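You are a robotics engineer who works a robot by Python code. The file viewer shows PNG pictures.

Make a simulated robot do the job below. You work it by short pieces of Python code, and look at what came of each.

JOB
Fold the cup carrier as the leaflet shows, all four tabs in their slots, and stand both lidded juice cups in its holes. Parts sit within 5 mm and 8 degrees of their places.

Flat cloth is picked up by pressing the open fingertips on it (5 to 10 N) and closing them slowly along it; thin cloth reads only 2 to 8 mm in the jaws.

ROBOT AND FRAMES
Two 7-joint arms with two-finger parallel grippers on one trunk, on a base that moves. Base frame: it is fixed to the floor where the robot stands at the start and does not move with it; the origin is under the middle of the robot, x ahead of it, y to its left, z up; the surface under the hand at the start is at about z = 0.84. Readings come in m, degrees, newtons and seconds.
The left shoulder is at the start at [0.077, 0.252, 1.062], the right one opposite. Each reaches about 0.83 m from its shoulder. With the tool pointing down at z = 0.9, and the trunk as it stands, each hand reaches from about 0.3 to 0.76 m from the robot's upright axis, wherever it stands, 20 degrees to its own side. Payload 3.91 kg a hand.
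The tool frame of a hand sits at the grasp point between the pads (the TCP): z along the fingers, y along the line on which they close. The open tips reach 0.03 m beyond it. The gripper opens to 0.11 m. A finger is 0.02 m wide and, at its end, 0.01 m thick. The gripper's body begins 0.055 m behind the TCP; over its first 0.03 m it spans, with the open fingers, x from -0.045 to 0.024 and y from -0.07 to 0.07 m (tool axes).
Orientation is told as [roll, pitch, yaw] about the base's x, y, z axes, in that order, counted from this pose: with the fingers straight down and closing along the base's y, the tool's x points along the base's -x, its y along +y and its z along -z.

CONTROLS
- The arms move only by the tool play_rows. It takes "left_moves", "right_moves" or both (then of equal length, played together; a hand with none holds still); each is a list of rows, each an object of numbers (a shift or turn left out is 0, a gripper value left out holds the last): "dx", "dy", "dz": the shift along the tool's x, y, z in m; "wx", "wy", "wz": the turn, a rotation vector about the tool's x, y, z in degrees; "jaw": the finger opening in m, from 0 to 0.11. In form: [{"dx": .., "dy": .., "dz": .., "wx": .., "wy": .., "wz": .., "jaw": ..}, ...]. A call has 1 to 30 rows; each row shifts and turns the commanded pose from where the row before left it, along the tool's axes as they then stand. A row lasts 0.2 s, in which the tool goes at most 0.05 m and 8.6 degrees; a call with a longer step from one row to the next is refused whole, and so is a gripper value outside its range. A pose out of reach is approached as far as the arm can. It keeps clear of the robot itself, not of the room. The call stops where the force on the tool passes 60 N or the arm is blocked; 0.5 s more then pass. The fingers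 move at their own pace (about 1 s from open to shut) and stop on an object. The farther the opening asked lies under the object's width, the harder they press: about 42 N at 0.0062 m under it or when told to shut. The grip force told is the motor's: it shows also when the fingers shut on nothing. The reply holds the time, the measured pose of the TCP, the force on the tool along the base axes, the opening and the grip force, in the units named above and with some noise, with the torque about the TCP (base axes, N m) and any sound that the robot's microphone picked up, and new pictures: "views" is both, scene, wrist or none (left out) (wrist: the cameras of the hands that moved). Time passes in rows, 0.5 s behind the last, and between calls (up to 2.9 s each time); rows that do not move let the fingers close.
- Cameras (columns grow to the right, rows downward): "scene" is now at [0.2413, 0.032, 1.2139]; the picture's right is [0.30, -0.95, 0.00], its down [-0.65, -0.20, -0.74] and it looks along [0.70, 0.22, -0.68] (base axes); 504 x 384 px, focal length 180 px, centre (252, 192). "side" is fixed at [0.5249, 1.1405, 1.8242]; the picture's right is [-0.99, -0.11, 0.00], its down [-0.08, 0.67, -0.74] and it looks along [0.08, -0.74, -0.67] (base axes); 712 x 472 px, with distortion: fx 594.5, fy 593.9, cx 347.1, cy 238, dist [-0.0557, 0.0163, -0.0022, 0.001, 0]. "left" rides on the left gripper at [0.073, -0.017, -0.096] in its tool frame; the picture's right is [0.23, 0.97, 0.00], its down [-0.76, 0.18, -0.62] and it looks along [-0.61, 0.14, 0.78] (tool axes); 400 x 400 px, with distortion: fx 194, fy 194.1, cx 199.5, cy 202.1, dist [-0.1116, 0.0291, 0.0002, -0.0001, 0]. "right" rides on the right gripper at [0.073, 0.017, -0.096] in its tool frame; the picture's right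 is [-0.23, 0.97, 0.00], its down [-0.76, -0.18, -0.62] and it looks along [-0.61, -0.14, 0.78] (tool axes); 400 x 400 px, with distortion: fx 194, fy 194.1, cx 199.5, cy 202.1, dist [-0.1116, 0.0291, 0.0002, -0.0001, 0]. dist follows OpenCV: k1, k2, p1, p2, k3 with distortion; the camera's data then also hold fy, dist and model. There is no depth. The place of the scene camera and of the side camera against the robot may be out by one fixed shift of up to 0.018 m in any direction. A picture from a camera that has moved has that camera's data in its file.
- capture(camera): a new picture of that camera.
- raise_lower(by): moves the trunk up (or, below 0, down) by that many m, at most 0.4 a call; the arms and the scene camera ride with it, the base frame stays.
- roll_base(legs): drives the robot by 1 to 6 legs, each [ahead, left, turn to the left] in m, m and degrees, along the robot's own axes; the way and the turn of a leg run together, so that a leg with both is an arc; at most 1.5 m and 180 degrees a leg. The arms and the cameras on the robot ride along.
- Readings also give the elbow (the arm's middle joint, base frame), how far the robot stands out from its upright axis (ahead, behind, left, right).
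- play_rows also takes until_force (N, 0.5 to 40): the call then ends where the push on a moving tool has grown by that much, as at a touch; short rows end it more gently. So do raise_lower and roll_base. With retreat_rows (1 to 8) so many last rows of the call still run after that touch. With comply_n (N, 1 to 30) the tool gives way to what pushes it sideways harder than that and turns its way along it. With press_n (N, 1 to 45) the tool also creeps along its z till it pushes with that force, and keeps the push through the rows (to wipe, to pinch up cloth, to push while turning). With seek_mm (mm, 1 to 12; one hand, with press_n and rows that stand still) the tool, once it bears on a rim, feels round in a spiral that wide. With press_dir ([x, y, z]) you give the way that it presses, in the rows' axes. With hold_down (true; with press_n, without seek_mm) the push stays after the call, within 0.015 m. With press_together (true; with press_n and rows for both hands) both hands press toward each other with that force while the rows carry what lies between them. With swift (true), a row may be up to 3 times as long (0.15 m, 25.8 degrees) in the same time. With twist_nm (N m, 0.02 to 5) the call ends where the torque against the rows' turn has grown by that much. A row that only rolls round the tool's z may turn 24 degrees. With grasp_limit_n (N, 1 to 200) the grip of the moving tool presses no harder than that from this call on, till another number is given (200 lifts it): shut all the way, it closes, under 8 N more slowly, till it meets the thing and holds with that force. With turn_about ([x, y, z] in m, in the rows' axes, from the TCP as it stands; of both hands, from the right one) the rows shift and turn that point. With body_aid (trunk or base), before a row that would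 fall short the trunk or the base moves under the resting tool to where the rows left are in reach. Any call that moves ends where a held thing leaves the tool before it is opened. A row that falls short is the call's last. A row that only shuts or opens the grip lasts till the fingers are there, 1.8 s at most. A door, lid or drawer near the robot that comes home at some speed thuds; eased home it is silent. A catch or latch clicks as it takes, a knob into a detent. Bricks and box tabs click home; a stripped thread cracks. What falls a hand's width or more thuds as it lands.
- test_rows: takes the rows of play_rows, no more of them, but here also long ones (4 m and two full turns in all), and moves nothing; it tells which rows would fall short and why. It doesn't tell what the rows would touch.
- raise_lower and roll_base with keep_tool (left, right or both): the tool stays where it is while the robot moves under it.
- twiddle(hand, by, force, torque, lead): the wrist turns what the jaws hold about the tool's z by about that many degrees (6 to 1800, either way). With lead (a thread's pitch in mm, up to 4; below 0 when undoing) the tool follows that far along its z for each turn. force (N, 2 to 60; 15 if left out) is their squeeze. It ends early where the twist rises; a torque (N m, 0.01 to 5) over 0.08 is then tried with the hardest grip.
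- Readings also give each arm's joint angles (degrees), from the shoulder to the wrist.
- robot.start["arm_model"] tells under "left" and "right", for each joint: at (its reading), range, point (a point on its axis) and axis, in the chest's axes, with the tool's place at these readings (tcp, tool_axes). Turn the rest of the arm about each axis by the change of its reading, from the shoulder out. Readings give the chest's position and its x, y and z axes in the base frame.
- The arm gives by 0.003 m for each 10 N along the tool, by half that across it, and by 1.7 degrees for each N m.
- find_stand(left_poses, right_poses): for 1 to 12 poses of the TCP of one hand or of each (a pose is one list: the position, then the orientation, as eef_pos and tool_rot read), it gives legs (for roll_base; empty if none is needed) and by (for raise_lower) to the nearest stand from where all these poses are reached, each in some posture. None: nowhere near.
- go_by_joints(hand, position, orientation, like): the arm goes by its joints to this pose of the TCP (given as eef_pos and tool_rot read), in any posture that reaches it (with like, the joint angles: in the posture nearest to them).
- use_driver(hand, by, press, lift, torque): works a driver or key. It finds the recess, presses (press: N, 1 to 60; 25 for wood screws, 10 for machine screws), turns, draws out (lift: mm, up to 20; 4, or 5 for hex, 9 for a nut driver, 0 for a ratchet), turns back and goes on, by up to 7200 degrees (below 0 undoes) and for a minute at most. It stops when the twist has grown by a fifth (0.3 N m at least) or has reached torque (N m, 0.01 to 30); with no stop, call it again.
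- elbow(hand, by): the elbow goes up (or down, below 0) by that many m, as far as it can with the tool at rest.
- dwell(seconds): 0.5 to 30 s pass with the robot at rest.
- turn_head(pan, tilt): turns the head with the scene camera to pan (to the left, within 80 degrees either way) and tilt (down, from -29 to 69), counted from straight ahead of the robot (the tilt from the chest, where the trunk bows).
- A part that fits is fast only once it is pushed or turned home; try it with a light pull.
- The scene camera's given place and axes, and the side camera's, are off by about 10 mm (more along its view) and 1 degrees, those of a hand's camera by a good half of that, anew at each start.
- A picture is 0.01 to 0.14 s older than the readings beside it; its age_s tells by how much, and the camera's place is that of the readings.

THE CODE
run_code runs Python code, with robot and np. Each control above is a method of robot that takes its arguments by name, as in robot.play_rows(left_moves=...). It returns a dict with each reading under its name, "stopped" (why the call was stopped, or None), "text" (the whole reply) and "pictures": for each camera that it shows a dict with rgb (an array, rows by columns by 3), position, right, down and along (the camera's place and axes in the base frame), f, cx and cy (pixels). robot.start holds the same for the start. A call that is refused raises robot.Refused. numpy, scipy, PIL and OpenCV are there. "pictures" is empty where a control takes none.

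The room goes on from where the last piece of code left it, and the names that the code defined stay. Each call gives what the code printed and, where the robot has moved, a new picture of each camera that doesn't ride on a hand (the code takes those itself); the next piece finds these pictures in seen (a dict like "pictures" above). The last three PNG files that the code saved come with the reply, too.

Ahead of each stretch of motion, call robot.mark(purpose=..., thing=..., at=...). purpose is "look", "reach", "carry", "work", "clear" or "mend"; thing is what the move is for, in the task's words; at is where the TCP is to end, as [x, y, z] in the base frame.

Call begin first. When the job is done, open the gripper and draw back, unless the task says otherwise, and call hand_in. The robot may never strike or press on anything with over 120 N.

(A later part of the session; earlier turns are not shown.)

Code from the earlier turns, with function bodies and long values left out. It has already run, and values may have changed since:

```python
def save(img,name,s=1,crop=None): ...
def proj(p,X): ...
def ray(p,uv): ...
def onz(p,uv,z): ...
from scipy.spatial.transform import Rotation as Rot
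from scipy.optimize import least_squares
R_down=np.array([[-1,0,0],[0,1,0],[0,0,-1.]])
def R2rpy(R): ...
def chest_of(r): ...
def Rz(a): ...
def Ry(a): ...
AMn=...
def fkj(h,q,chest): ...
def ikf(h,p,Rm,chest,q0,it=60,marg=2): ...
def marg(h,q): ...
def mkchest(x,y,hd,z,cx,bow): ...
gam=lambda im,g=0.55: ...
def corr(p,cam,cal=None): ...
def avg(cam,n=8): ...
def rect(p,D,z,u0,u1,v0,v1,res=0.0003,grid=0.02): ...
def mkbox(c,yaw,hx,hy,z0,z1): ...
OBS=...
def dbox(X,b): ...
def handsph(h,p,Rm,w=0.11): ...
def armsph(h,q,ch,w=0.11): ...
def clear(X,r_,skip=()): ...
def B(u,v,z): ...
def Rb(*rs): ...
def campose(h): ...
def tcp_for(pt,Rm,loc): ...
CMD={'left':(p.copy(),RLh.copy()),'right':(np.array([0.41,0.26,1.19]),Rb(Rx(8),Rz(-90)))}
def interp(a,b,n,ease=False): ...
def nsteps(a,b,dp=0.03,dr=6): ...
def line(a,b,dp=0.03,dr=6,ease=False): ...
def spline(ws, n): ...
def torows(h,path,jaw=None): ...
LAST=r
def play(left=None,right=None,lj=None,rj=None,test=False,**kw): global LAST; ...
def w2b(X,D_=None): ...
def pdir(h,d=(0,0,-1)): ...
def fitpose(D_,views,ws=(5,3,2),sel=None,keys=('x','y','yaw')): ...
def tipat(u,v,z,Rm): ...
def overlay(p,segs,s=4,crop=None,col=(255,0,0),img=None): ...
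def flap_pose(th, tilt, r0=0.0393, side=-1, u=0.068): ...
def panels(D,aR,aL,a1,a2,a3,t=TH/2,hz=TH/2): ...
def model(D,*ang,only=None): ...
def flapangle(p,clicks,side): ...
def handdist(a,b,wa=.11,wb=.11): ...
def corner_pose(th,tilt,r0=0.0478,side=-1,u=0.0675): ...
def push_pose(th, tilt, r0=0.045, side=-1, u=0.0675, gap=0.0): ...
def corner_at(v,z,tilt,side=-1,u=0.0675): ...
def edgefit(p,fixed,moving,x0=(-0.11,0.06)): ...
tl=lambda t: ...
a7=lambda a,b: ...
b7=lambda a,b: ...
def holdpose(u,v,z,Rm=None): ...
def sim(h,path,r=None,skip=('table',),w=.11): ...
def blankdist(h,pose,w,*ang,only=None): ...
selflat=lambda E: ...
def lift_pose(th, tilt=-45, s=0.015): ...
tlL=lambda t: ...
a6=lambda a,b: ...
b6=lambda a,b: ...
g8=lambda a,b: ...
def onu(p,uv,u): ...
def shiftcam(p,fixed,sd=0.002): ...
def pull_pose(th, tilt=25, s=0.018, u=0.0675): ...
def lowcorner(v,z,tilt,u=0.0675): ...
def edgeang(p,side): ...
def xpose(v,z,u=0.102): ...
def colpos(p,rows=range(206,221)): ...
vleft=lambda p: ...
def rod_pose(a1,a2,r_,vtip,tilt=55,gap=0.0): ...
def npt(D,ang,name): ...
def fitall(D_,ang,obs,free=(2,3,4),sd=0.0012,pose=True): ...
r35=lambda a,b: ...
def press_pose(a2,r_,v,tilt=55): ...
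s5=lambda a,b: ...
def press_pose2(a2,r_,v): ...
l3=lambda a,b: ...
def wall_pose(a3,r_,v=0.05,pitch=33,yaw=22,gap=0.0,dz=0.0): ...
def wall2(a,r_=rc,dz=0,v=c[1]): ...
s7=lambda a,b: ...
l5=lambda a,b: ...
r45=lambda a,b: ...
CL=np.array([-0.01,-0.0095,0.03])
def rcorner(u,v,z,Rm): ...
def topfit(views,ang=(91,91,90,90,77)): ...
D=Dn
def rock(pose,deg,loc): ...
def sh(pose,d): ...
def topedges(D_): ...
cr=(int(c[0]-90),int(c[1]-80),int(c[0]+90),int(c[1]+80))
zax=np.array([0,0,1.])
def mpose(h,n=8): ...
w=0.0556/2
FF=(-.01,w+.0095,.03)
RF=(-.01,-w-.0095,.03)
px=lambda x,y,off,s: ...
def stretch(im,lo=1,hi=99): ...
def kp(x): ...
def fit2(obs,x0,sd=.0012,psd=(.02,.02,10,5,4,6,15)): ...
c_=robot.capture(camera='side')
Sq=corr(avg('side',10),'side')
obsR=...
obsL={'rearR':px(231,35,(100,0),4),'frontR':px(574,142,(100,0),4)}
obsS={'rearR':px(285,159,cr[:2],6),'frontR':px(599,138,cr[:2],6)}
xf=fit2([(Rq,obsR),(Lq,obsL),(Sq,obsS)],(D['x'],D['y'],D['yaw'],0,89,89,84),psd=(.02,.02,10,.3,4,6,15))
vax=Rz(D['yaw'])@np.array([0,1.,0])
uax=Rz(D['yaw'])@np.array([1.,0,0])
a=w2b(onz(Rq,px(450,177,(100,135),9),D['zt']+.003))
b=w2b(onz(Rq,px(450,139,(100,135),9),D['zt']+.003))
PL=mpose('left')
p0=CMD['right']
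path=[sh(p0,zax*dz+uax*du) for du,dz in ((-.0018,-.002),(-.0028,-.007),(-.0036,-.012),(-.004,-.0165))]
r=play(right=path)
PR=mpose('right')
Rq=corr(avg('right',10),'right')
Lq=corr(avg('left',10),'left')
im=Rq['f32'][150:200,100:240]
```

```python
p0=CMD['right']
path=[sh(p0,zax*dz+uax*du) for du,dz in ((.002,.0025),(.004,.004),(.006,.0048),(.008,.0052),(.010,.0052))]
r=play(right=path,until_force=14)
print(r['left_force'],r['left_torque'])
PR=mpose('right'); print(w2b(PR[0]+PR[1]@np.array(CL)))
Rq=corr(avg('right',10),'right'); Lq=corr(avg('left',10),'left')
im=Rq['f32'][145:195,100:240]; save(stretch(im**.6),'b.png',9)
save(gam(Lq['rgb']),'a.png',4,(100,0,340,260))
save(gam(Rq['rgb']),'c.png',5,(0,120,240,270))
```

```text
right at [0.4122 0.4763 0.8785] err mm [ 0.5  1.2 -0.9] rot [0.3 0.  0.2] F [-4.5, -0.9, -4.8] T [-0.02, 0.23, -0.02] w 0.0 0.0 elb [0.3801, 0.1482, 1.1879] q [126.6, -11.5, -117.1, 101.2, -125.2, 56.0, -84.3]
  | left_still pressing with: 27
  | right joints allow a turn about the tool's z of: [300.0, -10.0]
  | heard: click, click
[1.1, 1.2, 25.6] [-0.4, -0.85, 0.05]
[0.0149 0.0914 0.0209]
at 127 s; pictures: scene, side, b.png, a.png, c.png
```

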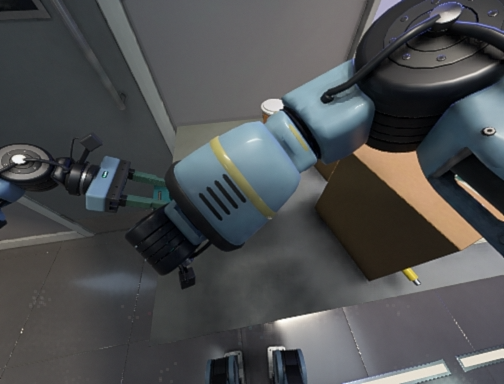

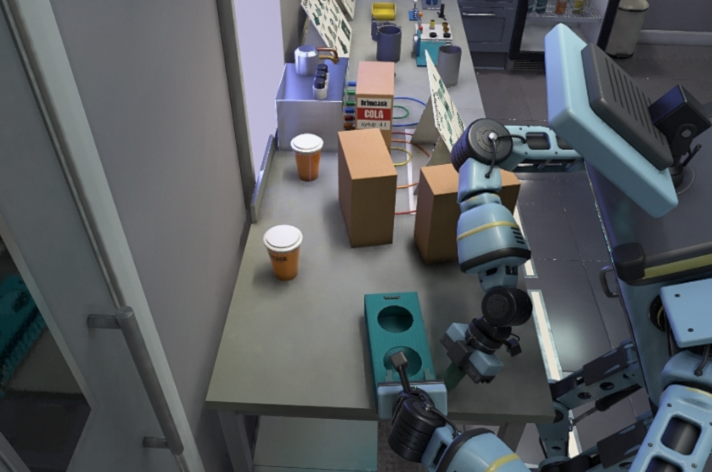

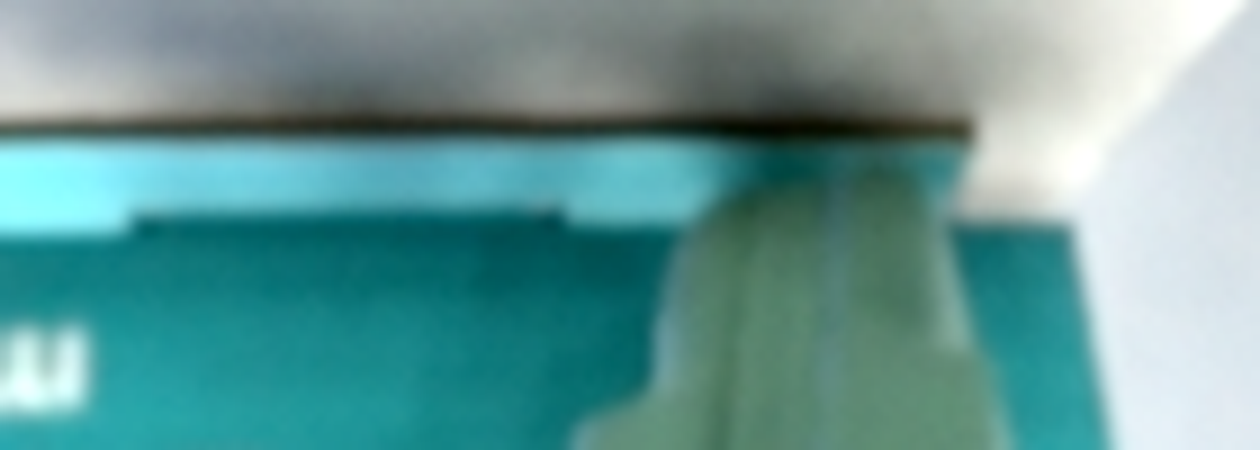

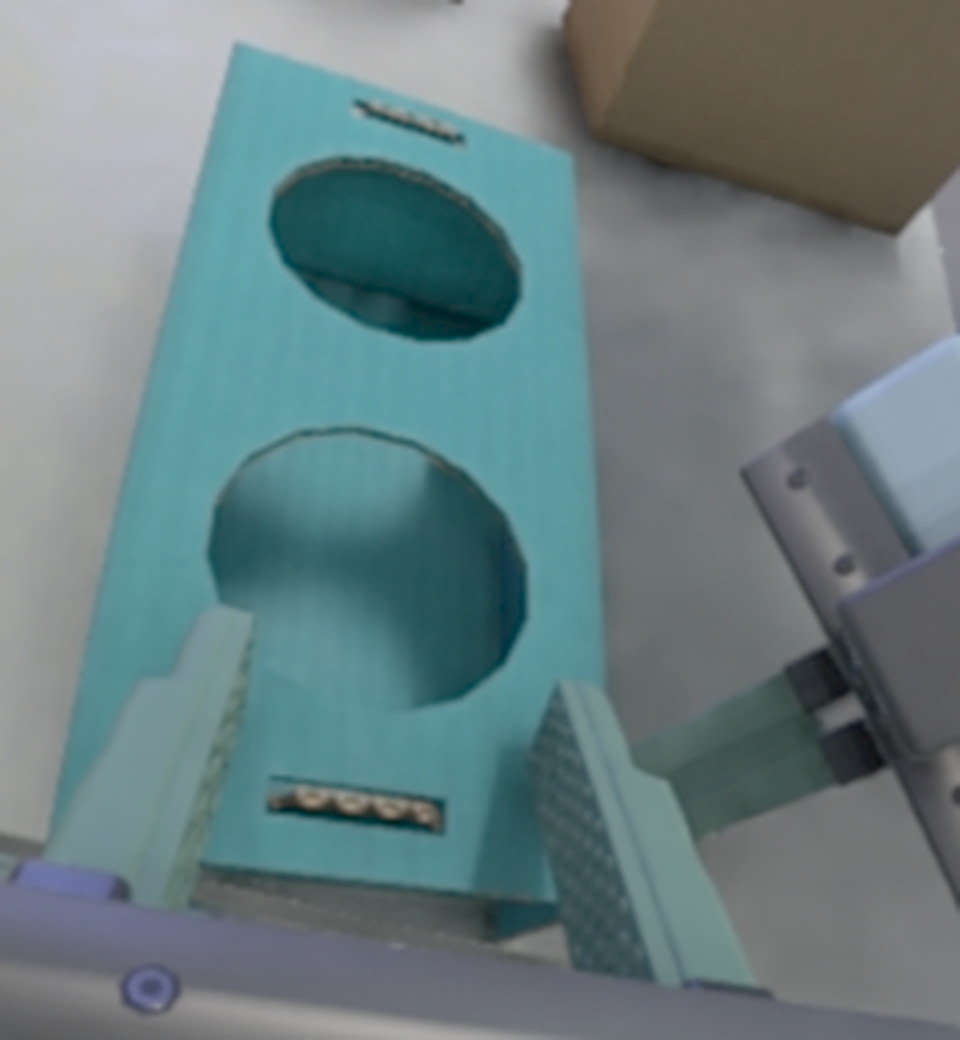

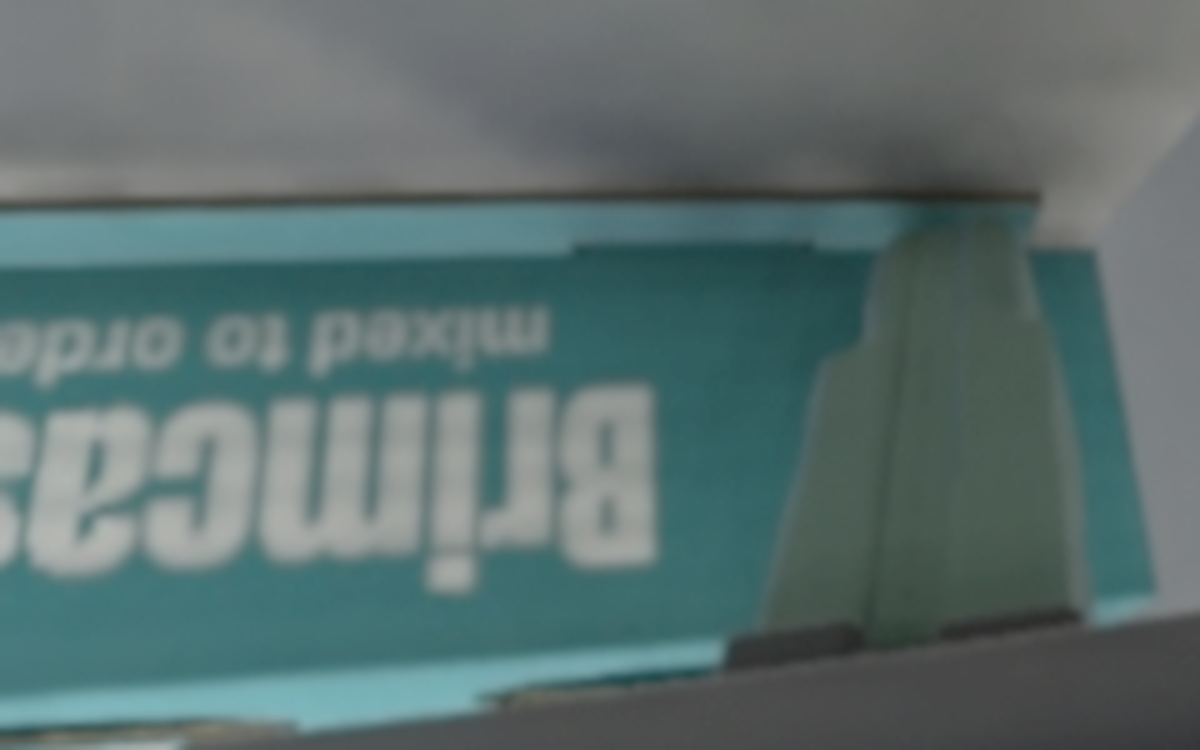

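```python
print(OBS)
Sq=corr(avg('side',12),'side')
save(gam(Sq['rgb'],.7),'a.png',8,(245,210,325,290))
save(gam(Sq['rgb'],.7),'b.png',5,(250,50,470,260))
print(LAST['text'])
```

```text
{'box1': (array([0.377 , 0.039 , 0.9416]), array([[ 0.9521, -0.3057,  0.    ],
       [ 0.3057,  0.9521,  0.    ],
       [ 0.    ,  0.    ,  1.    ]]), array([0.1   , 0.052 , 0.1044])), 'box2': (array([ 0.615 , -0.029 ,  0.9416]), array([[ 0.9588, -0.284 ,  0.    ],
       [ 0.284 ,  0.9588,  0.    ],
       [ 0.    ,  0.    ,  1.    ]]), array([0.052 , 0.1   , 0.1044])), 'table': (array([ 0.47  , -0.478 ,  0.8173]), array([[ 0.9976,  0.0698,  0.    ],
       [-0.0698,  0.9976, -0.    ],
       [-0.    ,  0.    ,  1.    ]]), array([0.33, 1.  , 0.02])), 'wall': (array([0.98, 0.3 , 1.2 ]), array([[ 0.9994,  0.0349,  0.    ],
       [-0.0349,  0.9994, -0.    ],
       [-0.    ,  0.    ,  1.    ]]), array([0.1, 2. , 1.2])), 'handle': (array([0.87 , 0.695, 1.11 ]), array([[1., 0., 0.],
       [0., 1., 0.],
       [0., 0., 1.]]), array([0.03 , 0.015, 0.19 ])), 'cup1': (array([0.778 , 0.183 , 0.8961]), array([[1., 0., 0.],
       [0., 1., 0.],
       [0., 0., 1.]]), array([0.045 , 0.045 , 0.0589])), 'cup2': (array([ 0.785 , -0.195 ,  0.8961]), array([[1., 0., 0.],
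       [0., 1., 0.],
       [0., 0., 1.]]), array([0.045 , 0.045 , 0.0589])), 'leaf': (array([ 0.385, -0.283,  0.97 ]), array([[ 0.8486, -0.0262,  0.5284],
       [ 0.0222,  0.9997,  0.0138],
       [-0.5286,  0.    ,  0.8489]]), array([0.004, 0.22 , 0.16 ]))}
time: 127.0
left_eef_pos: [0.4844, 0.5135, 0.9287]
left_tool_rot: [8.1, 56.9, 103.3]
left_force: [1.1, 1.2, 25.6]
left_still pressing with: 27
left_torque: [-0.4, -0.85, 0.05]
left_gripper_width: 0.0562
left_grip_force: 0.1
left_joint angles: [93.0, 63.8, -80.0, 104.5, -49.9, 48.7, -64.3]
left_elbow: [0.2289, 0.8483, 1.0803]
right_eef_pos: [0.4109, 0.4758, 0.8783]
right_tool_rot: [0.2, -34.3, 34.9]
right_force: [-4.5, -0.9, -4.8]
right_torque: [-0.02, 0.23, -0.02]
right_gripper_width: 0.0
right_grip_force: 0.0
right_joint angles: [126.6, -11.5, -117.1, 101.2, -125.2, 56.0, -84.3]
right_elbow: [0.3801, 0.1482, 1.1879]
right joints allow a turn about the tool's z of: [300.0, -10.0]
trunk travel left (down, up): [-0.406, 0.108]
robot x, y, heading: [0.0003, 0.3123, -0.7]
stands out: [0.538, 0.289, 0.608, 0.317]
chest position: [0.0446, 0.3134, 1.1524]
chest axes: [[0.8982, -0.0058, -0.4395], [0.0067, 1.0, 0.0004], [0.4395, -0.0033, 0.8982]]
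head pan, tilt: [-6.0, 55.0]
heard: click, click
stops so far: 1
at 127 s; pictures: a.png, b.png
```

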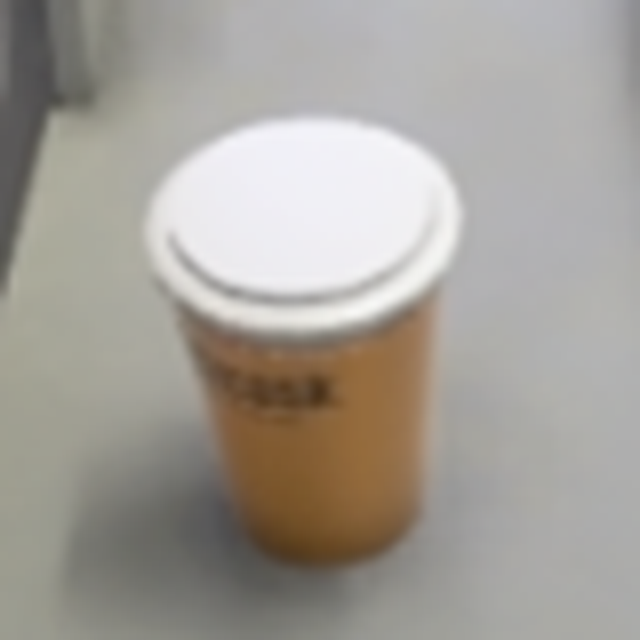

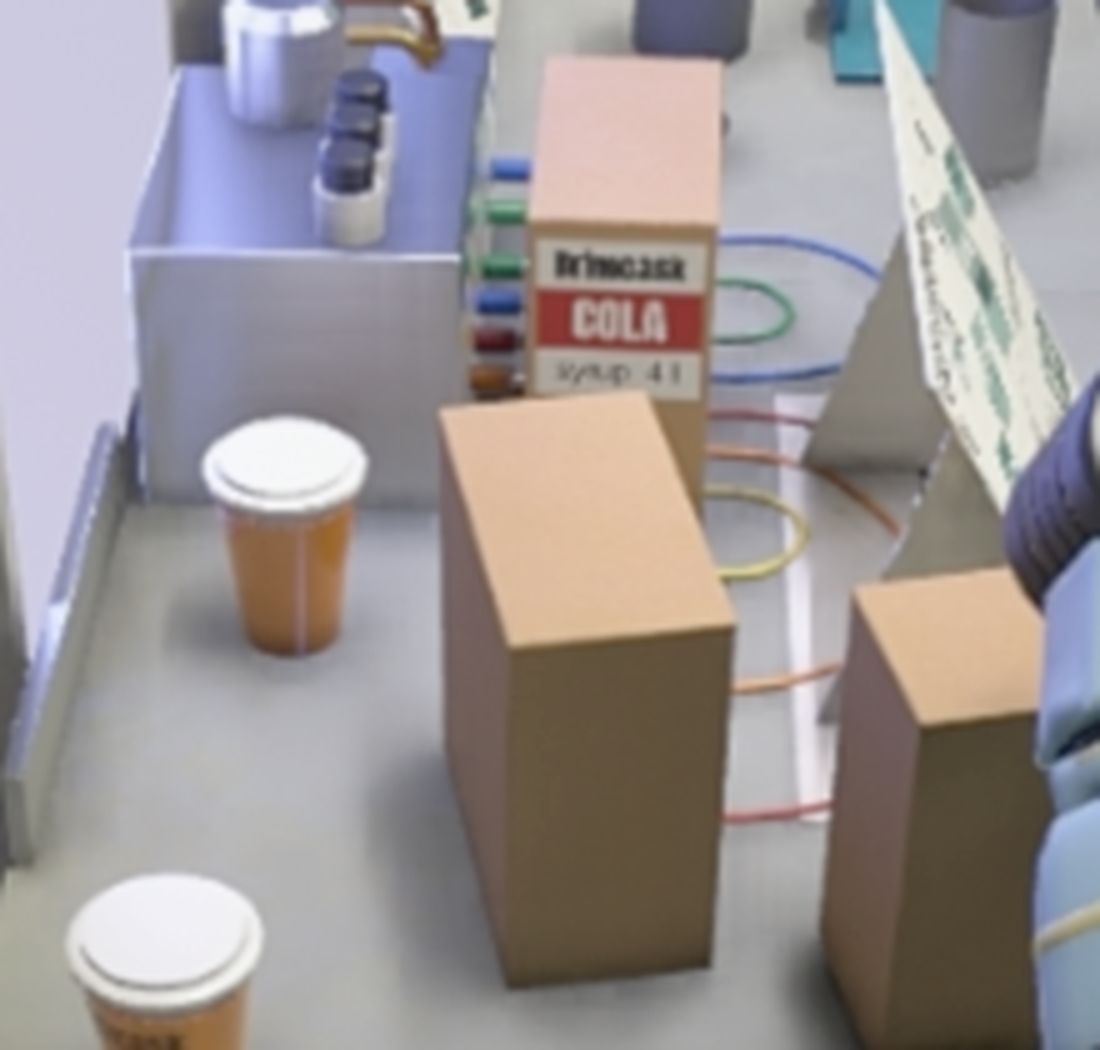

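```python
th=np.linspace(0,2*np.pi,241)
def circ(c,r_,z): return np.c_[c[0]+r_*np.cos(th),c[1]+r_*np.sin(th),np.full(len(th),D['zt']+z)]
def cdist(p,C,pts):
    uv=proj(p,C); out=[]
    a=uv[:-1]; d=uv[1:]-a
    for q in pts:
        t=np.clip(((q-a)*d).sum(1)/(d*d).sum(1),0,1); e=q-(a+d*t[:,None]); i=np.argmin((e*e).sum(1))
        out.append((d[i,0]*e[i,1]-d[i,1]*e[i,0])/np.linalg.norm(d[i]))
    return np.array(out)
P8=lambda L:[px(x,y,(245,210),8) for x,y in L]; P5=lambda L:[px(x,y,(250,50),5) for x,y in L]
o1={'fl':P8([(145,235),(463,212),(310,330),(200,308),(420,290),(180,165),(430,152)]),'dome':P8([(168,215),(436,197),(300,292),(310,115),(210,275),(390,262)]),'bot':P8([(315,568),(250,545),(418,520),(375,555)]),'flb':P8([(310,347)])}
o2={'fl':P5([(202,467),(369,463),(287,512),(228,500),(345,497)]),'dome':P5([(287,417),(287,492),(216,458),(355,455)]),'bot':P5([(295,656),(250,640),(338,638)])}
def fc(x):
    rb,rf,hf,rd,ht,hb=x[4:]; res=[]
    for c,o in ((x[:2],o1),(x[2:4],o2)):
        res+=[cdist(Sq,circ(c,rf,hf),o['fl']),cdist(Sq,circ(c,rd,ht),o['dome']),cdist(Sq,circ(c,rb,0),o['bot'])]
        if 'flb' in o: res.append(cdist(Sq,circ(c,rf,hb),o['flb']))
    return np.concatenate(res)
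s=least_squares(fc,[.778,.183,.785,-.195,.0275,.045,.108,.038,.114,.103],x_scale=.001)
print(s.x.round(4),s.fun.round(1)); print(np.sqrt(np.diag(np.linalg.inv(s.jac.T@s.jac))).round(4)*.3)
cupx=s.x.copy()
# cola box and dispenser
for nm,L,z in (('cola',[(545,58),(722,60),(720,222),(530,220)],1.045),):
    print(nm,[onz(Sq,q,z)[0].round(3) for q in P5(L)])
print('disp base',[onz(Sq,q,D['zt'])[0].round(3) for q in P5([(148,502),(445,505)])])
print('sill',[onz(Sq,q,D['zt'])[0].round(3) for q in P5([(30,862),(128,505)])])
for z in (1.0,1.02,1.04): print('disp top',z,[onz(Sq,q,z)[0].round(3) for q in P5([(130,250),(462,258)])])
```

```text
[ 0.7763  0.1831  0.7859 -0.2012  0.0282  0.0441  0.1068  0.0369  0.1143  0.1007] [-0.2 -0.  -0.  -0.4 -0.1 -0.2  0.1 -0.1  0.  -0.  -0.   0.2 -0.4  0.3  0.4 -0.   0.   0.   0.4  0.2  0.2  0.1  0.2 -0.   0.1  0.1  0.2 -0.2 -0.4 -0.3]
[0.0004 0.0014 0.0005 0.0019 0.0011 0.0003 0.0013 0.0003 0.0013 0.0016]
cola [array([ 0.677, -0.5  ,  1.045]), array([ 0.574, -0.51 ,  1.045]), array([ 0.564, -0.312,  1.045]), array([ 0.666, -0.302,  1.045])]
disp base [array([ 0.893, -0.317,  0.838]), array([ 0.717, -0.334,  0.838])]
sill [array([0.887, 0.016, 0.838]), array([ 0.904, -0.312,  0.838])]
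disp top 1.0 [array([ 0.893, -0.326,  1.   ]), array([ 0.707, -0.338,  1.   ])]
disp top 1.02 [array([ 0.884, -0.29 ,  1.02 ]), array([ 0.703, -0.302,  1.02 ])]
disp top 1.04 [array([ 0.875, -0.254,  1.04 ]), array([ 0.698, -0.266,  1.04 ])]
at 127 s; pictures: none, as the robot has not moved
```

```python
def box(c,yaw,h): return (np.array(c,float),Rz(yaw),np.array(h,float))
OBS['cola']=box((0.620,-0.406,0.9416),5.7,(.052,.1,.1044))
OBS['disp']=box((0.815,-0.50,0.92),5,(.095,.175,.085))
OBS['disptop']=box((0.80,-0.52,1.05),5,(.06,.14,.08))
OBS['cup2']=box((0.786,-0.201,0.896),0,(.044,.044,.057)); OBS['cup1']=box((0.776,0.183,0.896),0,(.044,.044,.057))
C1=np.array([0.7763,0.1831]); C2=np.array([0.7859,-0.2012]); ZF=D['zt']+0.104
print(AMn['right']['rng'].T, AMn['left']['rng'].T)
p_,R_,pts,_=fkj('right',LAST['right_joint angles'],chest_of(LAST)); print(pts.round(3),p_, np.linalg.norm(pts[3]-pts[1]),np.linalg.norm(pts[5]-pts[3]),np.linalg.norm(p_-pts[5]))
GZ=0.012
def gp(c,yaw,tilt,z=None,gz=None):
    Rm=Rz(yaw)@Ry(-tilt)@R_down
    return (np.r_[c,ZF if z is None else z]-Rm[:,2]*(GZ if gz is None else gz),Rm)
seeds={'right':[[100,20,-100,80,-100,50,-30],[127,-12,-117,106,-127,59,-80],[110,30,-80,60,-60,50,0],[90,10,-60,60,-100,40,0]],'left':[[94,66,-81,109,-55,44,-65]]}
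def tryp(h,pose,ch,skip=('table',),w=.11,sd=None):
    best=None
    for q0 in (sd or seeds[h]):
        q,ok,pts=ikf(h,*pose,ch,q0)
        if ok:
            c=clear(*armsph(h,q,ch,w),skip=skip); sc=(round(c[0],3),c[1],round(marg(h,q)),np.round(q).astype(int).tolist(),pts[3].round(2))
            if best is None or min(sc[0],.05)+min(sc[2],20)/400>min(best[0],.05)+min(best[2],20)/400: best=sc
    return best
for y0,hd in ((.3123,-.7),(.2,-.7),(.1,-.7),(.2,-15)):
    ch=mkchest(0,y0,hd,1.153,0.045,26)
    for yaw in (-20,0,15):
        for tilt in (15,25,35,45):
            b=tryp('right',gp(C2,yaw,tilt),ch,skip=('table','cup2'))
            if b: print(y0,hd,yaw,tilt,b)
```

```text
[[ -66.  -23. -147.    2. -164. -115. -172.]
 [ 170.  147.  147.  144.  164.  115.  172.]] [[ -66.  -23. -147.    2. -164. -115. -172.]
 [ 170.  147.  147.  144.  164.  115.  172.]]
[[0.061 0.131 1.144]
 [0.061 0.061 1.144]
 [0.157 0.081 1.161]
 [0.379 0.152 1.189]
 [0.381 0.243 1.141]
 [0.324 0.414 1.036]
 [0.349 0.432 0.99 ]] [0.4116 0.476  0.8791] 0.33412699556694825 0.3086259247167618 0.1899513452749643
0.3123 -0.7 -20 45 (np.float64(-0.044), 'leaf', 14, [122, 31, -133, 32, -71, 31, -154], array([ 0.36, -0.1 ,  1.15]))
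0.3123 -0.7 0 45 (np.float64(-0.057), 'leaf', 11, [117, 29, -136, 18, -24, 36, 150], array([ 0.36, -0.09,  1.13]))
0.2 -0.7 -20 35 (np.float64(-0.019), 'leaf', 19, [123, 23, -128, 36, -77, 46, -144], array([ 0.37, -0.17,  1.17]))
0.2 -0.7 -20 45 (np.float64(-0.025), 'leaf', 12, [128, 27, -135, 51, -96, 35, -120], array([ 0.36, -0.19,  1.19]))
0.2 -0.7 0 35 (np.float64(-0.023), 'leaf', 17, [123, 26, -130, 34, 124, -41, 2], array([ 0.37, -0.18,  1.16]))
0.2 -0.7 0 45 (np.float64(-0.03), 'leaf', 12, [127, 32, -135, 50, 111, -24, 17], array([ 0.35, -0.21,  1.18]))
0.2 -0.7 15 35 (np.float64(-0.032), 'leaf', 19, [119, 24, -126, 21, -40, 49, 150], array([ 0.37, -0.17,  1.14]))
0.2 -0.7 15 45 (np.float64(-0.047), 'leaf', 18, [90, 23, -14, 42, -138, 64, 154], array([ 0.35, -0.18,  1.03]))
0.1 -0.7 -20 35 (np.float64(-0.013), 'box2', 21, [124, 17, -126, 43, -87, 49, -128], array([ 0.38, -0.23,  1.17]))
0.1 -0.7 -20 45 (np.float64(-0.021), 'leaf', 17, [127, 20, -130, 55, -106, 43, -107], array([ 0.38, -0.25,  1.19]))
0.1 -0.7 0 35 (np.float64(-0.013), 'leaf', 15, [126, 22, -128, 46, -72, 40, -157], array([ 0.38, -0.26,  1.18]))
0.1 -0.7 0 45 (np.float64(-0.015), 'leaf', 8, [131, 24, -139, 58, -86, 24, -135], array([ 0.37, -0.27,  1.2 ]))
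0.1 -0.7 15 35 (np.float64(-0.009), 'leaf', 3, [128, 20, -139, 41, -40, 37, 169], array([ 0.38, -0.25,  1.19]))
0.1 -0.7 15 45 (np.float64(-0.064), 'leaf', 9, [84, 11, -6, 54, -155, 69, 162], array([ 0.35, -0.22,  1.  ]))
at 127 s; pictures: none, as the robot has not moved
```

```python
print(robot.start['text'])
Cq=corr(avg('scene',10),'scene')
save(gam(Cq['rgb'],.45),'a.png',2.4)
save(gam(Sq['rgb'],.45),'b.png',3,(380,0,712,472))
sp=robot.start['pictures']
save(gam(sp['side']['rgb'],.45),'c.png',2)
```

```text
time: 0.0
left_eef_pos: [0.3994, 0.2989, 1.0826]
left_tool_rot: [0.0, 0.0, -0.1]
left_force: [-0.4, -0.1, 0.9]
left_torque: [0.0, 0.01, 0.01]
left_gripper_width: 0.1101
left_grip_force: 0.0
left_joint angles: [12.2, 126.8, 43.5, 116.8, -51.4, 89.2, -133.2]
left_elbow: [0.1721, 0.5046, 1.2577]
right_eef_pos: [0.3205, -0.3777, 1.1082]
right_tool_rot: [0.0, -0.1, -0.1]
right_force: [-0.4, -1.1, -0.3]
right_torque: [-0.02, 0.01, 0.0]
right_gripper_width: 0.1099
right_grip_force: 0.1
right_joint angles: [47.6, 122.3, 13.3, 122.5, -47.5, 95.6, -145.8]
right_elbow: [0.0582, -0.5305, 1.2473]
trunk travel left (down, up): [-0.325, 0.189]
robot x, y, heading: [-0.0004, 0.0004, 0.1]
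stands out: [0.451, 0.311, 0.586, 0.611]
chest position: [0.0594, -0.0001, 1.0727]
chest axes: [[0.8457, 0.0, -0.5337], [0.0, 1.0, 0.0], [0.5337, 0.0, 0.8457]]
head pan, tilt: [17.3, 42.6]
at 127 s; pictures: a.png, b.png, c.png
```

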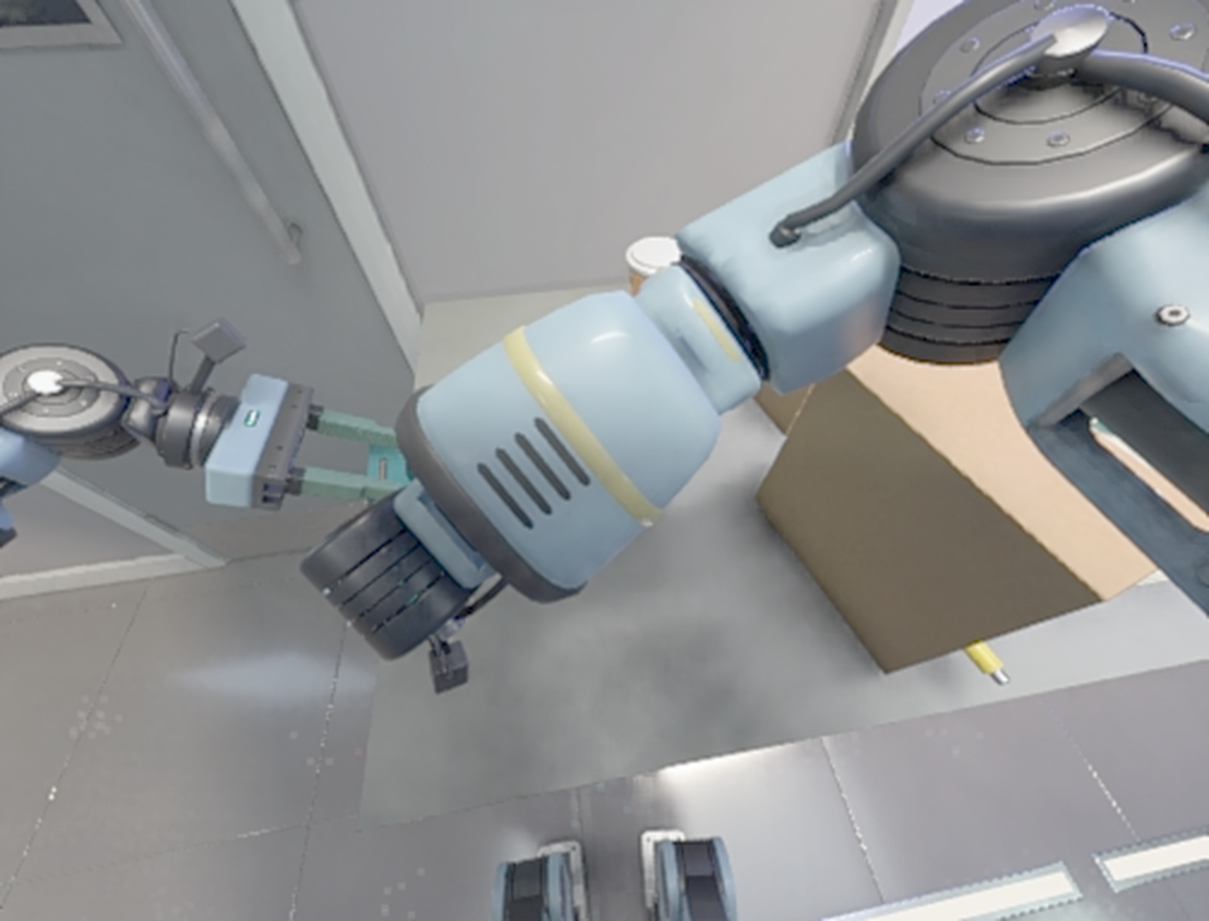

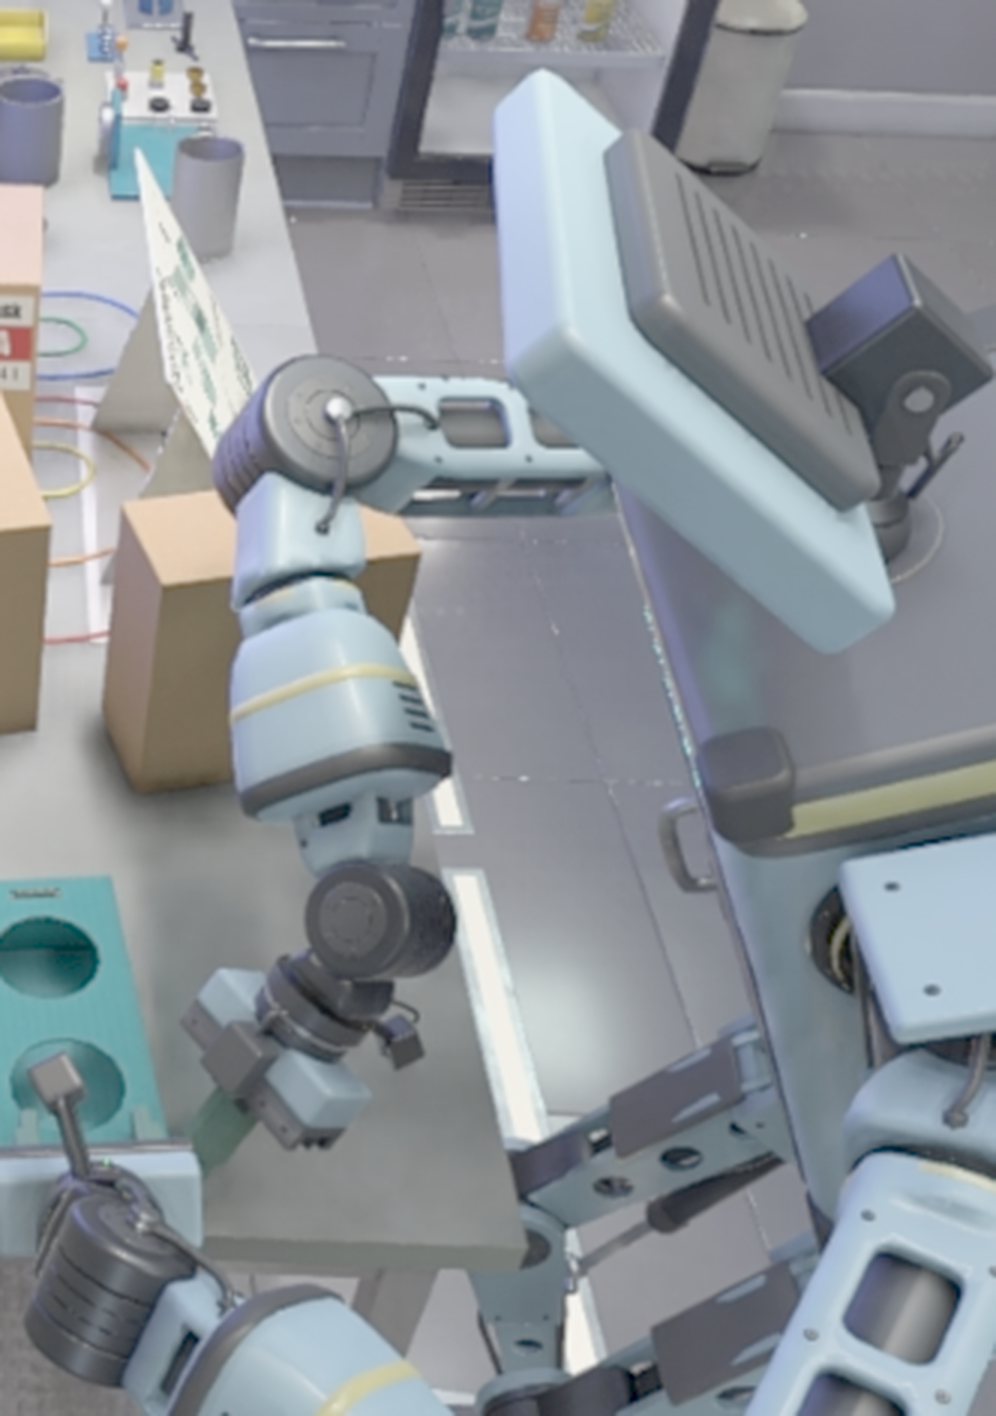

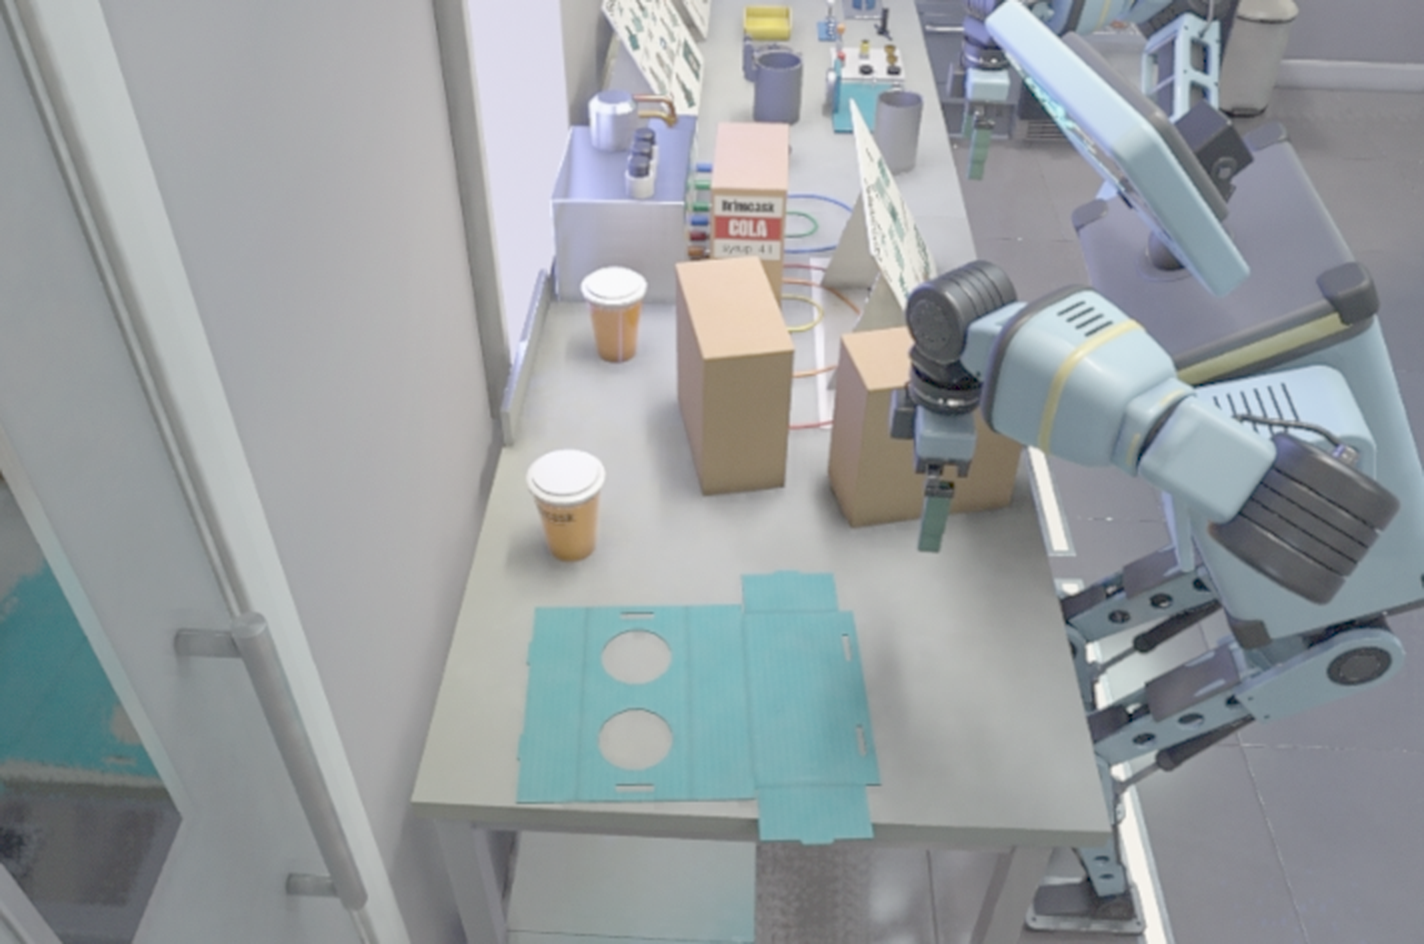

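```python
def ony(p,uv,y):
    c,v=ray(p,uv); t=(y-c[1])/v[:,1]; return (c+v*t[:,None])[0]
P3=lambda x,y:px(x,y,(380,0),3)
for nm,q,y in (('chest top front left',P3(700,745),.312+.17),('chest low front left',P3(810,1200),.312+.17),('handle',P3(660,830),.312+.05),('knee R',P3(500,1230),.312-.09),('thigh top R',P3(730,1035),.312-.09),('head low',P3(510,380),.312-.1)):
    print(nm,ony(Sq,q,y).round(3))
print('leg',ony(Sq,P3(400,1290),.46).round(3))
print('table edge',[onz(Sq,P3(*q),D['zt'])[0].round(3) for q in ((522,1243),(410,650),(315,355),(235,5))])
for tilt,yaw in ((25,0),(30,-10),(35,-10)):
    a=gp(C2,yaw,tilt); b=gp(C1,-25,tilt)
    f=robot.find_stand(right_poses=[list(map(float,a[0]))+list(map(float,R2rpy(a[1])))],left_poses=[list(map(float,b[0]))+list(map(float,R2rpy(b[1])))])
    print(tilt,yaw,f['text'] if isinstance(f,dict) else f)
```

```text
chest top front left [0.217 0.482 1.247]
chest low front left [0.043 0.482 0.887]
handle [0.163 0.362 1.074]
knee R [0.093 0.222 0.434]
thigh top R [-0.016  0.222  0.727]
head low [0.277 0.212 1.28 ]
leg [0.255 0.46  0.709]
table edge [array([0.207, 0.498, 0.838]), array([ 0.222, -0.084,  0.838]), array([ 0.275, -0.577,  0.838]), array([ 0.332, -1.609,  0.839])]
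25 0 legs: [[0.15, -0.375, 0.0], [0.0, 0.0, 15.0]]
by: 0.0
30 -10 legs: [[0.15, -0.375, 0.0], [0.0, 0.0, 15.0]]
by: 0.0
35 -10 legs: [[0.15, -0.375, 0.0], [0.0, 0.0, 15.0]]
by: 0.0
at 127 s; pictures: scene, side
```

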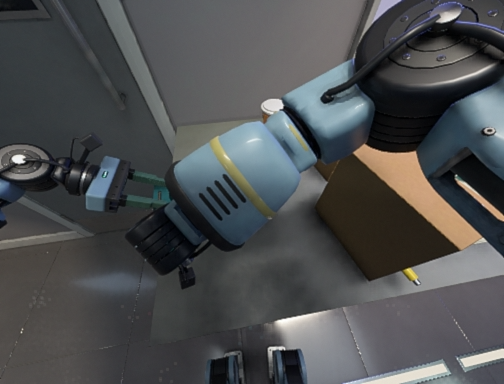

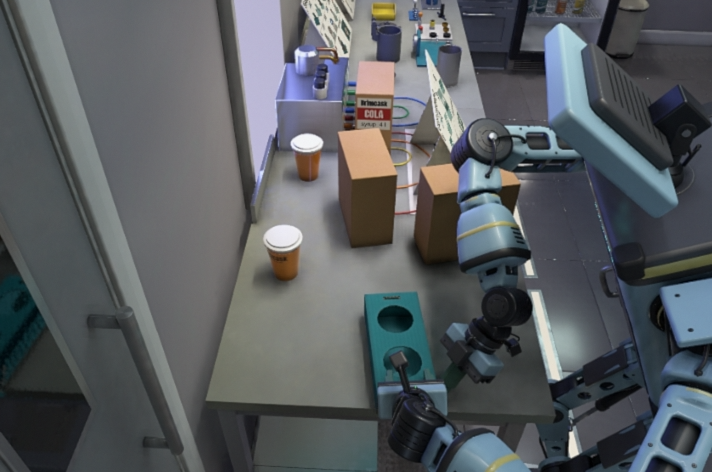

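```python
def chz(x,y,hd,z): return mkchest(x,y,hd,z,0.0594-(z-1.0727)*.18,32.3-(z-1.0727)*77)
def bodyclear(ch):
    # chest front face and handle, in chest axes (measured in the side picture)
    c0=chest_of(LAST); P=[np.array([.217,.313,1.247])*t+np.array([.043,.313,.887])*(1-t) for t in np.linspace(0,1,9)]
    L=[c0[1].T@(p-c0[0])+[0,y,0] for p in P for y in np.linspace(-.18,.18,7)]+[c0[1].T@(np.array([.165,.313,1.07])-c0[0])]
    X=ch[0]+np.array(L)@ch[1].T; return clear(X,np.zeros(len(X)))
OBS['table']=box((0.55,-0.49,0.8185),3.0,(.315,1.0,.02))
res=[]
for z in (1.153,1.2,1.25):
  for x0 in (.06,.10,.14):
    for y0 in (0.0,.08,.16):
      for hd in (0,12):
        ch=chz(x0,y0,hd,z); bc=bodyclear(ch)
        if bc[0]<0.035: continue
        best=None
        for yaw in (-20,0,15):
            for tilt in (10,20,30):
                b=tryp('right',gp(C2,yaw,tilt),ch,skip=('table','cup2'),sd=seeds['right'][:2])
                if b and (best is None or min(b[0],.05)+min(b[2],20)/400>min(best[2][0],.05)+min(best[2][2],20)/400): best=(yaw,tilt,b)
        if best: print(z,x0,y0,hd,'body',round(bc[0],3),bc[1],best)
```

```text
1.153 0.06 0.0 0 body 0.061 box1 (0, 30, (np.float64(0.029), 'box2', 19, [133, 21, -128, 68, -86, 46, -131], array([ 0.43, -0.35,  1.22])))
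1.153 0.06 0.0 12 body 0.055 box1 (0, 10, (np.float64(0.037), 'box2', 19, [134, 34, -128, 63, -69, 65, -146], array([ 0.48, -0.34,  1.22])))
1.153 0.06 0.08 0 body 0.052 box1 (0, 20, (np.float64(0.024), 'leaf', 18, [130, 25, -126, 55, -70, 56, -154], array([ 0.43, -0.29,  1.2 ])))
1.153 0.06 0.08 12 body 0.07 box1 (0, 10, (np.float64(0.037), 'box2', 14, [137, 41, -133, 62, -66, 64, -155], array([ 0.47, -0.3 ,  1.22])))
1.153 0.06 0.16 0 body 0.081 box1 (0, 30, (np.float64(0.02), 'leaf', 12, [135, 35, -135, 65, -73, 40, -154], array([ 0.4 , -0.26,  1.22])))
1.153 0.06 0.16 12 body 0.058 box1 (0, 10, (np.float64(0.037), 'box2', 6, [138, 46, -137, 57, -62, 64, -166], array([ 0.45, -0.24,  1.21])))
1.153 0.1 0.08 12 body 0.035 box1 (0, 10, (np.float64(0.037), 'box2', 11, [142, 46, -136, 77, -71, 62, -147], array([ 0.48, -0.33,  1.23])))
1.153 0.1 0.16 0 body 0.045 box1 (0, 20, (np.float64(0.032), 'box2', 14, [137, 37, -133, 68, -70, 51, -156], array([ 0.43, -0.27,  1.22])))
1.2 0.06 0.0 0 body 0.099 box1 (0, 20, (np.float64(0.032), 'box2', 21, [120, 15, -126, 49, -72, 53, -147], array([ 0.44, -0.31,  1.22])))
1.2 0.06 0.0 12 body 0.095 box1 (0, 20, (np.float64(0.028), 'leaf', 38, [115, 42, -106, 71, -98, 63, -134], array([ 0.47, -0.37,  1.2 ])))
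1.2 0.06 0.08 0 body 0.093 box1 (0, 20, (np.float64(0.032), 'box2', 16, [121, 22, -128, 50, -68, 51, -156], array([ 0.43, -0.28,  1.22])))
1.2 0.06 0.08 12 body 0.093 box1 (0, 20, (np.float64(0.021), 'leaf', 29, [115, 50, -105, 71, -96, 61, -143], array([ 0.45, -0.34,  1.19])))
1.2 0.06 0.16 0 body 0.103 box1 (0, 30, (np.float64(0.029), 'box2', 9, [126, 32, -138, 60, -69, 35, -156], array([ 0.41, -0.25,  1.24])))
1.2 0.06 0.16 12 body 0.08 box1 (0, 30, (np.float64(0.01), 'leaf', 27, [116, 61, -109, 77, -102, 49, -145], array([ 0.41, -0.31,  1.19])))
1.2 0.1 0.0 0 body 0.064 box1 (0, 10, (np.float64(0.037), 'box2', 23, [122, 16, -124, 53, -68, 62, -149], array([ 0.48, -0.32,  1.23])))
1.2 0.1 0.0 12 body 0.074 box1 (15, 30, (np.float64(0.034), 'leaf', 35, [119, 53, -112, 92, -109, 50, -134], array([ 0.48, -0.43,  1.21])))
1.2 0.1 0.08 0 body 0.068 box1 (0, 10, (np.float64(0.037), 'box2', 15, [123, 24, -128, 53, -65, 61, -157], array([ 0.47, -0.28,  1.23])))
1.2 0.1 0.08 12 body 0.057 box1 (0, 20, (np.float64(0.032), 'leaf', 36, [117, 56, -107, 84, -100, 62, -136], array([ 0.46, -0.37,  1.2 ])))
1.2 0.1 0.16 0 body 0.067 box1 (0, 30, (np.float64(0.01), 'leaf', 28, [115, 46, -108, 74, -102, 49, -144], array([ 0.41, -0.31,  1.19])))
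1.2 0.1 0.16 12 body 0.045 box1 (0, 20, (np.float64(0.019), 'leaf', 24, [116, 63, -106, 80, -97, 60, -148], array([ 0.44, -0.32,  1.2 ])))
1.2 0.14 0.0 12 body 0.041 box1 (15, 30, (np.float64(0.04), 'box2', 32, [121, 57, -115, 102, -114, 51, -127], array([ 0.5 , -0.45,  1.21])))
1.2 0.14 0.08 0 body 0.04 box1 (0, 20, (np.float64(0.032), 'box2', 36, [116, 41, -106, 81, -99, 62, -136], array([ 0.47, -0.37,  1.2 ])))
1.2 0.14 0.16 0 body 0.036 box1 (0, 20, (np.float64(0.02), 'leaf', 25, [115, 48, -105, 78, -97, 61, -147], array([ 0.44, -0.32,  1.2 ])))
1.25 0.06 0.0 0 body 0.12 box1 (0, 20, (np.float64(0.032), 'box2', 20, [110, 11, -127, 40, -69, 50, -152], array([ 0.44, -0.29,  1.23])))
1.25 0.06 0.0 12 body 0.128 box1 (15, 30, (np.float64(0.04), 'box2', 29, [107, 45, -111, 75, -104, 43, -143], array([ 0.45, -0.39,  1.23])))
1.25 0.06 0.08 0 body 0.122 box1 (0, 30, (np.float64(0.02), 'leaf', 29, [104, 29, -108, 56, -100, 46, -143], array([ 0.41, -0.31,  1.21])))
1.25 0.06 0.08 12 body 0.111 box1 (0, 20, (np.float64(0.032), 'box2', 27, [106, 47, -106, 65, -96, 55, -145], array([ 0.45, -0.32,  1.22])))
1.25 0.06 0.16 0 body 0.121 box1 (0, 30, (np.float64(0.029), 'box2', 11, [114, 29, -136, 52, -68, 32, -160], array([ 0.41, -0.23,  1.25])))
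1.25 0.06 0.16 12 body 0.098 box1 (0, 30, (np.float64(0.028), 'leaf', 27, [107, 57, -111, 71, -101, 42, -145], array([ 0.41, -0.29,  1.23])))
1.25 0.1 0.0 0 body 0.082 box1 (0, 10, (np.float64(0.037), 'box2', 22, [103, 16, -102, 45, -89, 68, -150], array([ 0.47, -0.32,  1.21])))
1.25 0.1 0.0 12 body 0.092 box1 (15, 20, (np.float64(0.043), 'box2', 27, [107, 46, -108, 79, -99, 54, -145], array([ 0.49, -0.4 ,  1.23])))
1.25 0.1 0.08 0 body 0.085 box1 (0, 20, (np.float64(0.032), 'box2', 26, [105, 31, -105, 61, -96, 56, -146], array([ 0.44, -0.32,  1.22])))
1.25 0.1 0.08 12 body 0.075 box1 (15, 30, (np.float64(0.04), 'box2', 26, [110, 59, -114, 85, -105, 41, -146], array([ 0.45, -0.38,  1.23])))
1.25 0.1 0.16 0 body 0.084 box1 (0, 30, (np.float64(0.025), 'leaf', 27, [106, 43, -109, 68, -102, 43, -145], array([ 0.41, -0.3 ,  1.22])))
1.25 0.1 0.16 12 body 0.062 box1 (0, 20, (np.float64(0.032), 'box2', 24, [107, 60, -108, 75, -96, 54, -148], array([ 0.44, -0.3 ,  1.23])))
1.25 0.14 0.0 0 body 0.049 box1 (15, 20, (np.float64(0.043), 'box2', 26, [107, 31, -107, 75, -98, 55, -146], array([ 0.49, -0.4 ,  1.22])))
1.25 0.14 0.0 12 body 0.058 box1 (15, 20, (np.float64(0.043), 'box2', 35, [110, 51, -111, 90, -104, 54, -137], array([ 0.51, -0.42,  1.24])))
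1.25 0.14 0.08 0 body 0.054 box1 (15, 30, (np.float64(0.04), 'box2', 26, [108, 44, -112, 83, -105, 41, -146], array([ 0.45, -0.38,  1.23])))
1.25 0.14 0.08 12 body 0.044 box1 (15, 20, (np.float64(0.043), 'box2', 23, [109, 60, -110, 89, -100, 53, -149], array([ 0.48, -0.39,  1.24])))
1.25 0.14 0.16 0 body 0.052 box1 (0, 20, (np.float64(0.032), 'box2', 24, [106, 45, -107, 72, -97, 55, -148], array([ 0.44, -0.31,  1.22])))
at 127 s; pictures: none, as the robot has not moved
```

```python
def sim2(h,path,ch,q,skip=('table',),w=.11,pr=True):
    q=np.array(q,float); out=[]
    for p_,R_ in path:
        q,ok,pts=ikf(h,p_,R_,ch,q); c=clear(*armsph(h,q,ch,w),skip=skip); out.append((c[0],ok,marg(h,q),pts[3][2],c[1]))
    i=int(np.argmin([o[0] for o in out]))
    if pr: print('  ',h,'min clear',round(out[i][0],3),out[i][4],'row',i,'/',len(path),'ok',all(o[1] for o in out),'min margin',round(min(o[2] for o in out)),'end q',np.round(q),'elb',np.round(pts[3],2))
    return q
def nrows(ws,dp=.04,dr=7):
    return int(np.ceil(sum(max(np.linalg.norm(b[0]-a[0])/dp,np.degrees(Rot.from_matrix(a[1].T@b[1]).magnitude())/dr) for a,b in zip(ws[:-1],ws[1:]))))
def sp(ws,dp=.04,dr=7): return spline(ws,nrows(ws,dp,dr))
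OR=lambda yaw,tilt:Rz(yaw)@Ry(-tilt)@R_down
ch0=chest_of(LAST)
pR=CMD['right']; 
wR=[pR,(pR[0]-uax*.018+zax*.008,pR[1]),(np.array([.385,.42,1.0]),OR(28,30)),(np.array([.41,.30,1.10]),OR(18,25)),(np.array([.44,.17,1.14]),OR(8,20))]
pathR=sp(wR); print(len(pathR),[round(handdist(PL,p,.056,.11*min(1,i/6)),3) for i,p in enumerate(pathR)])
qR=sim2('right',pathR,ch0,LAST['right_joint angles'])
pL=(PL[0]-vax*.04,PL[1])
wL=[pL,(pL[0]+zax*.04,pL[1]),(np.array([.52,.50,1.04]),OR(-40,30))]
print(R2rpy(pL[1]))
pathL=sp(wL); qL=sim2('left',pathL,ch0,LAST['left_joint angles']); print(len(pathL))
```

```text
12 [np.float64(0.043), np.float64(0.043), np.float64(0.059), np.float64(0.084), np.float64(0.108), np.float64(0.133), np.float64(0.159), np.float64(0.187), np.float64(0.212), np.float64(0.241), np.float64(0.273), np.float64(0.306)]
   right min clear 0.064 box1 row 11 / 12 ok True min margin 12 end q [ 153.   40.  -99.  120.  -77.   83. -110.] elb [ 0.28 -0.13  1.3 ]
[  7.3341  56.1199 102.5549]
   left min clear 0.28 cup1 row 5 / 23 ok True min margin 16 end q [ 116.   54.  -78.  117.  -97.   72. -156.] elb [0.28 0.82 1.15]
23
at 127 s; pictures: none, as the robot has not moved
```

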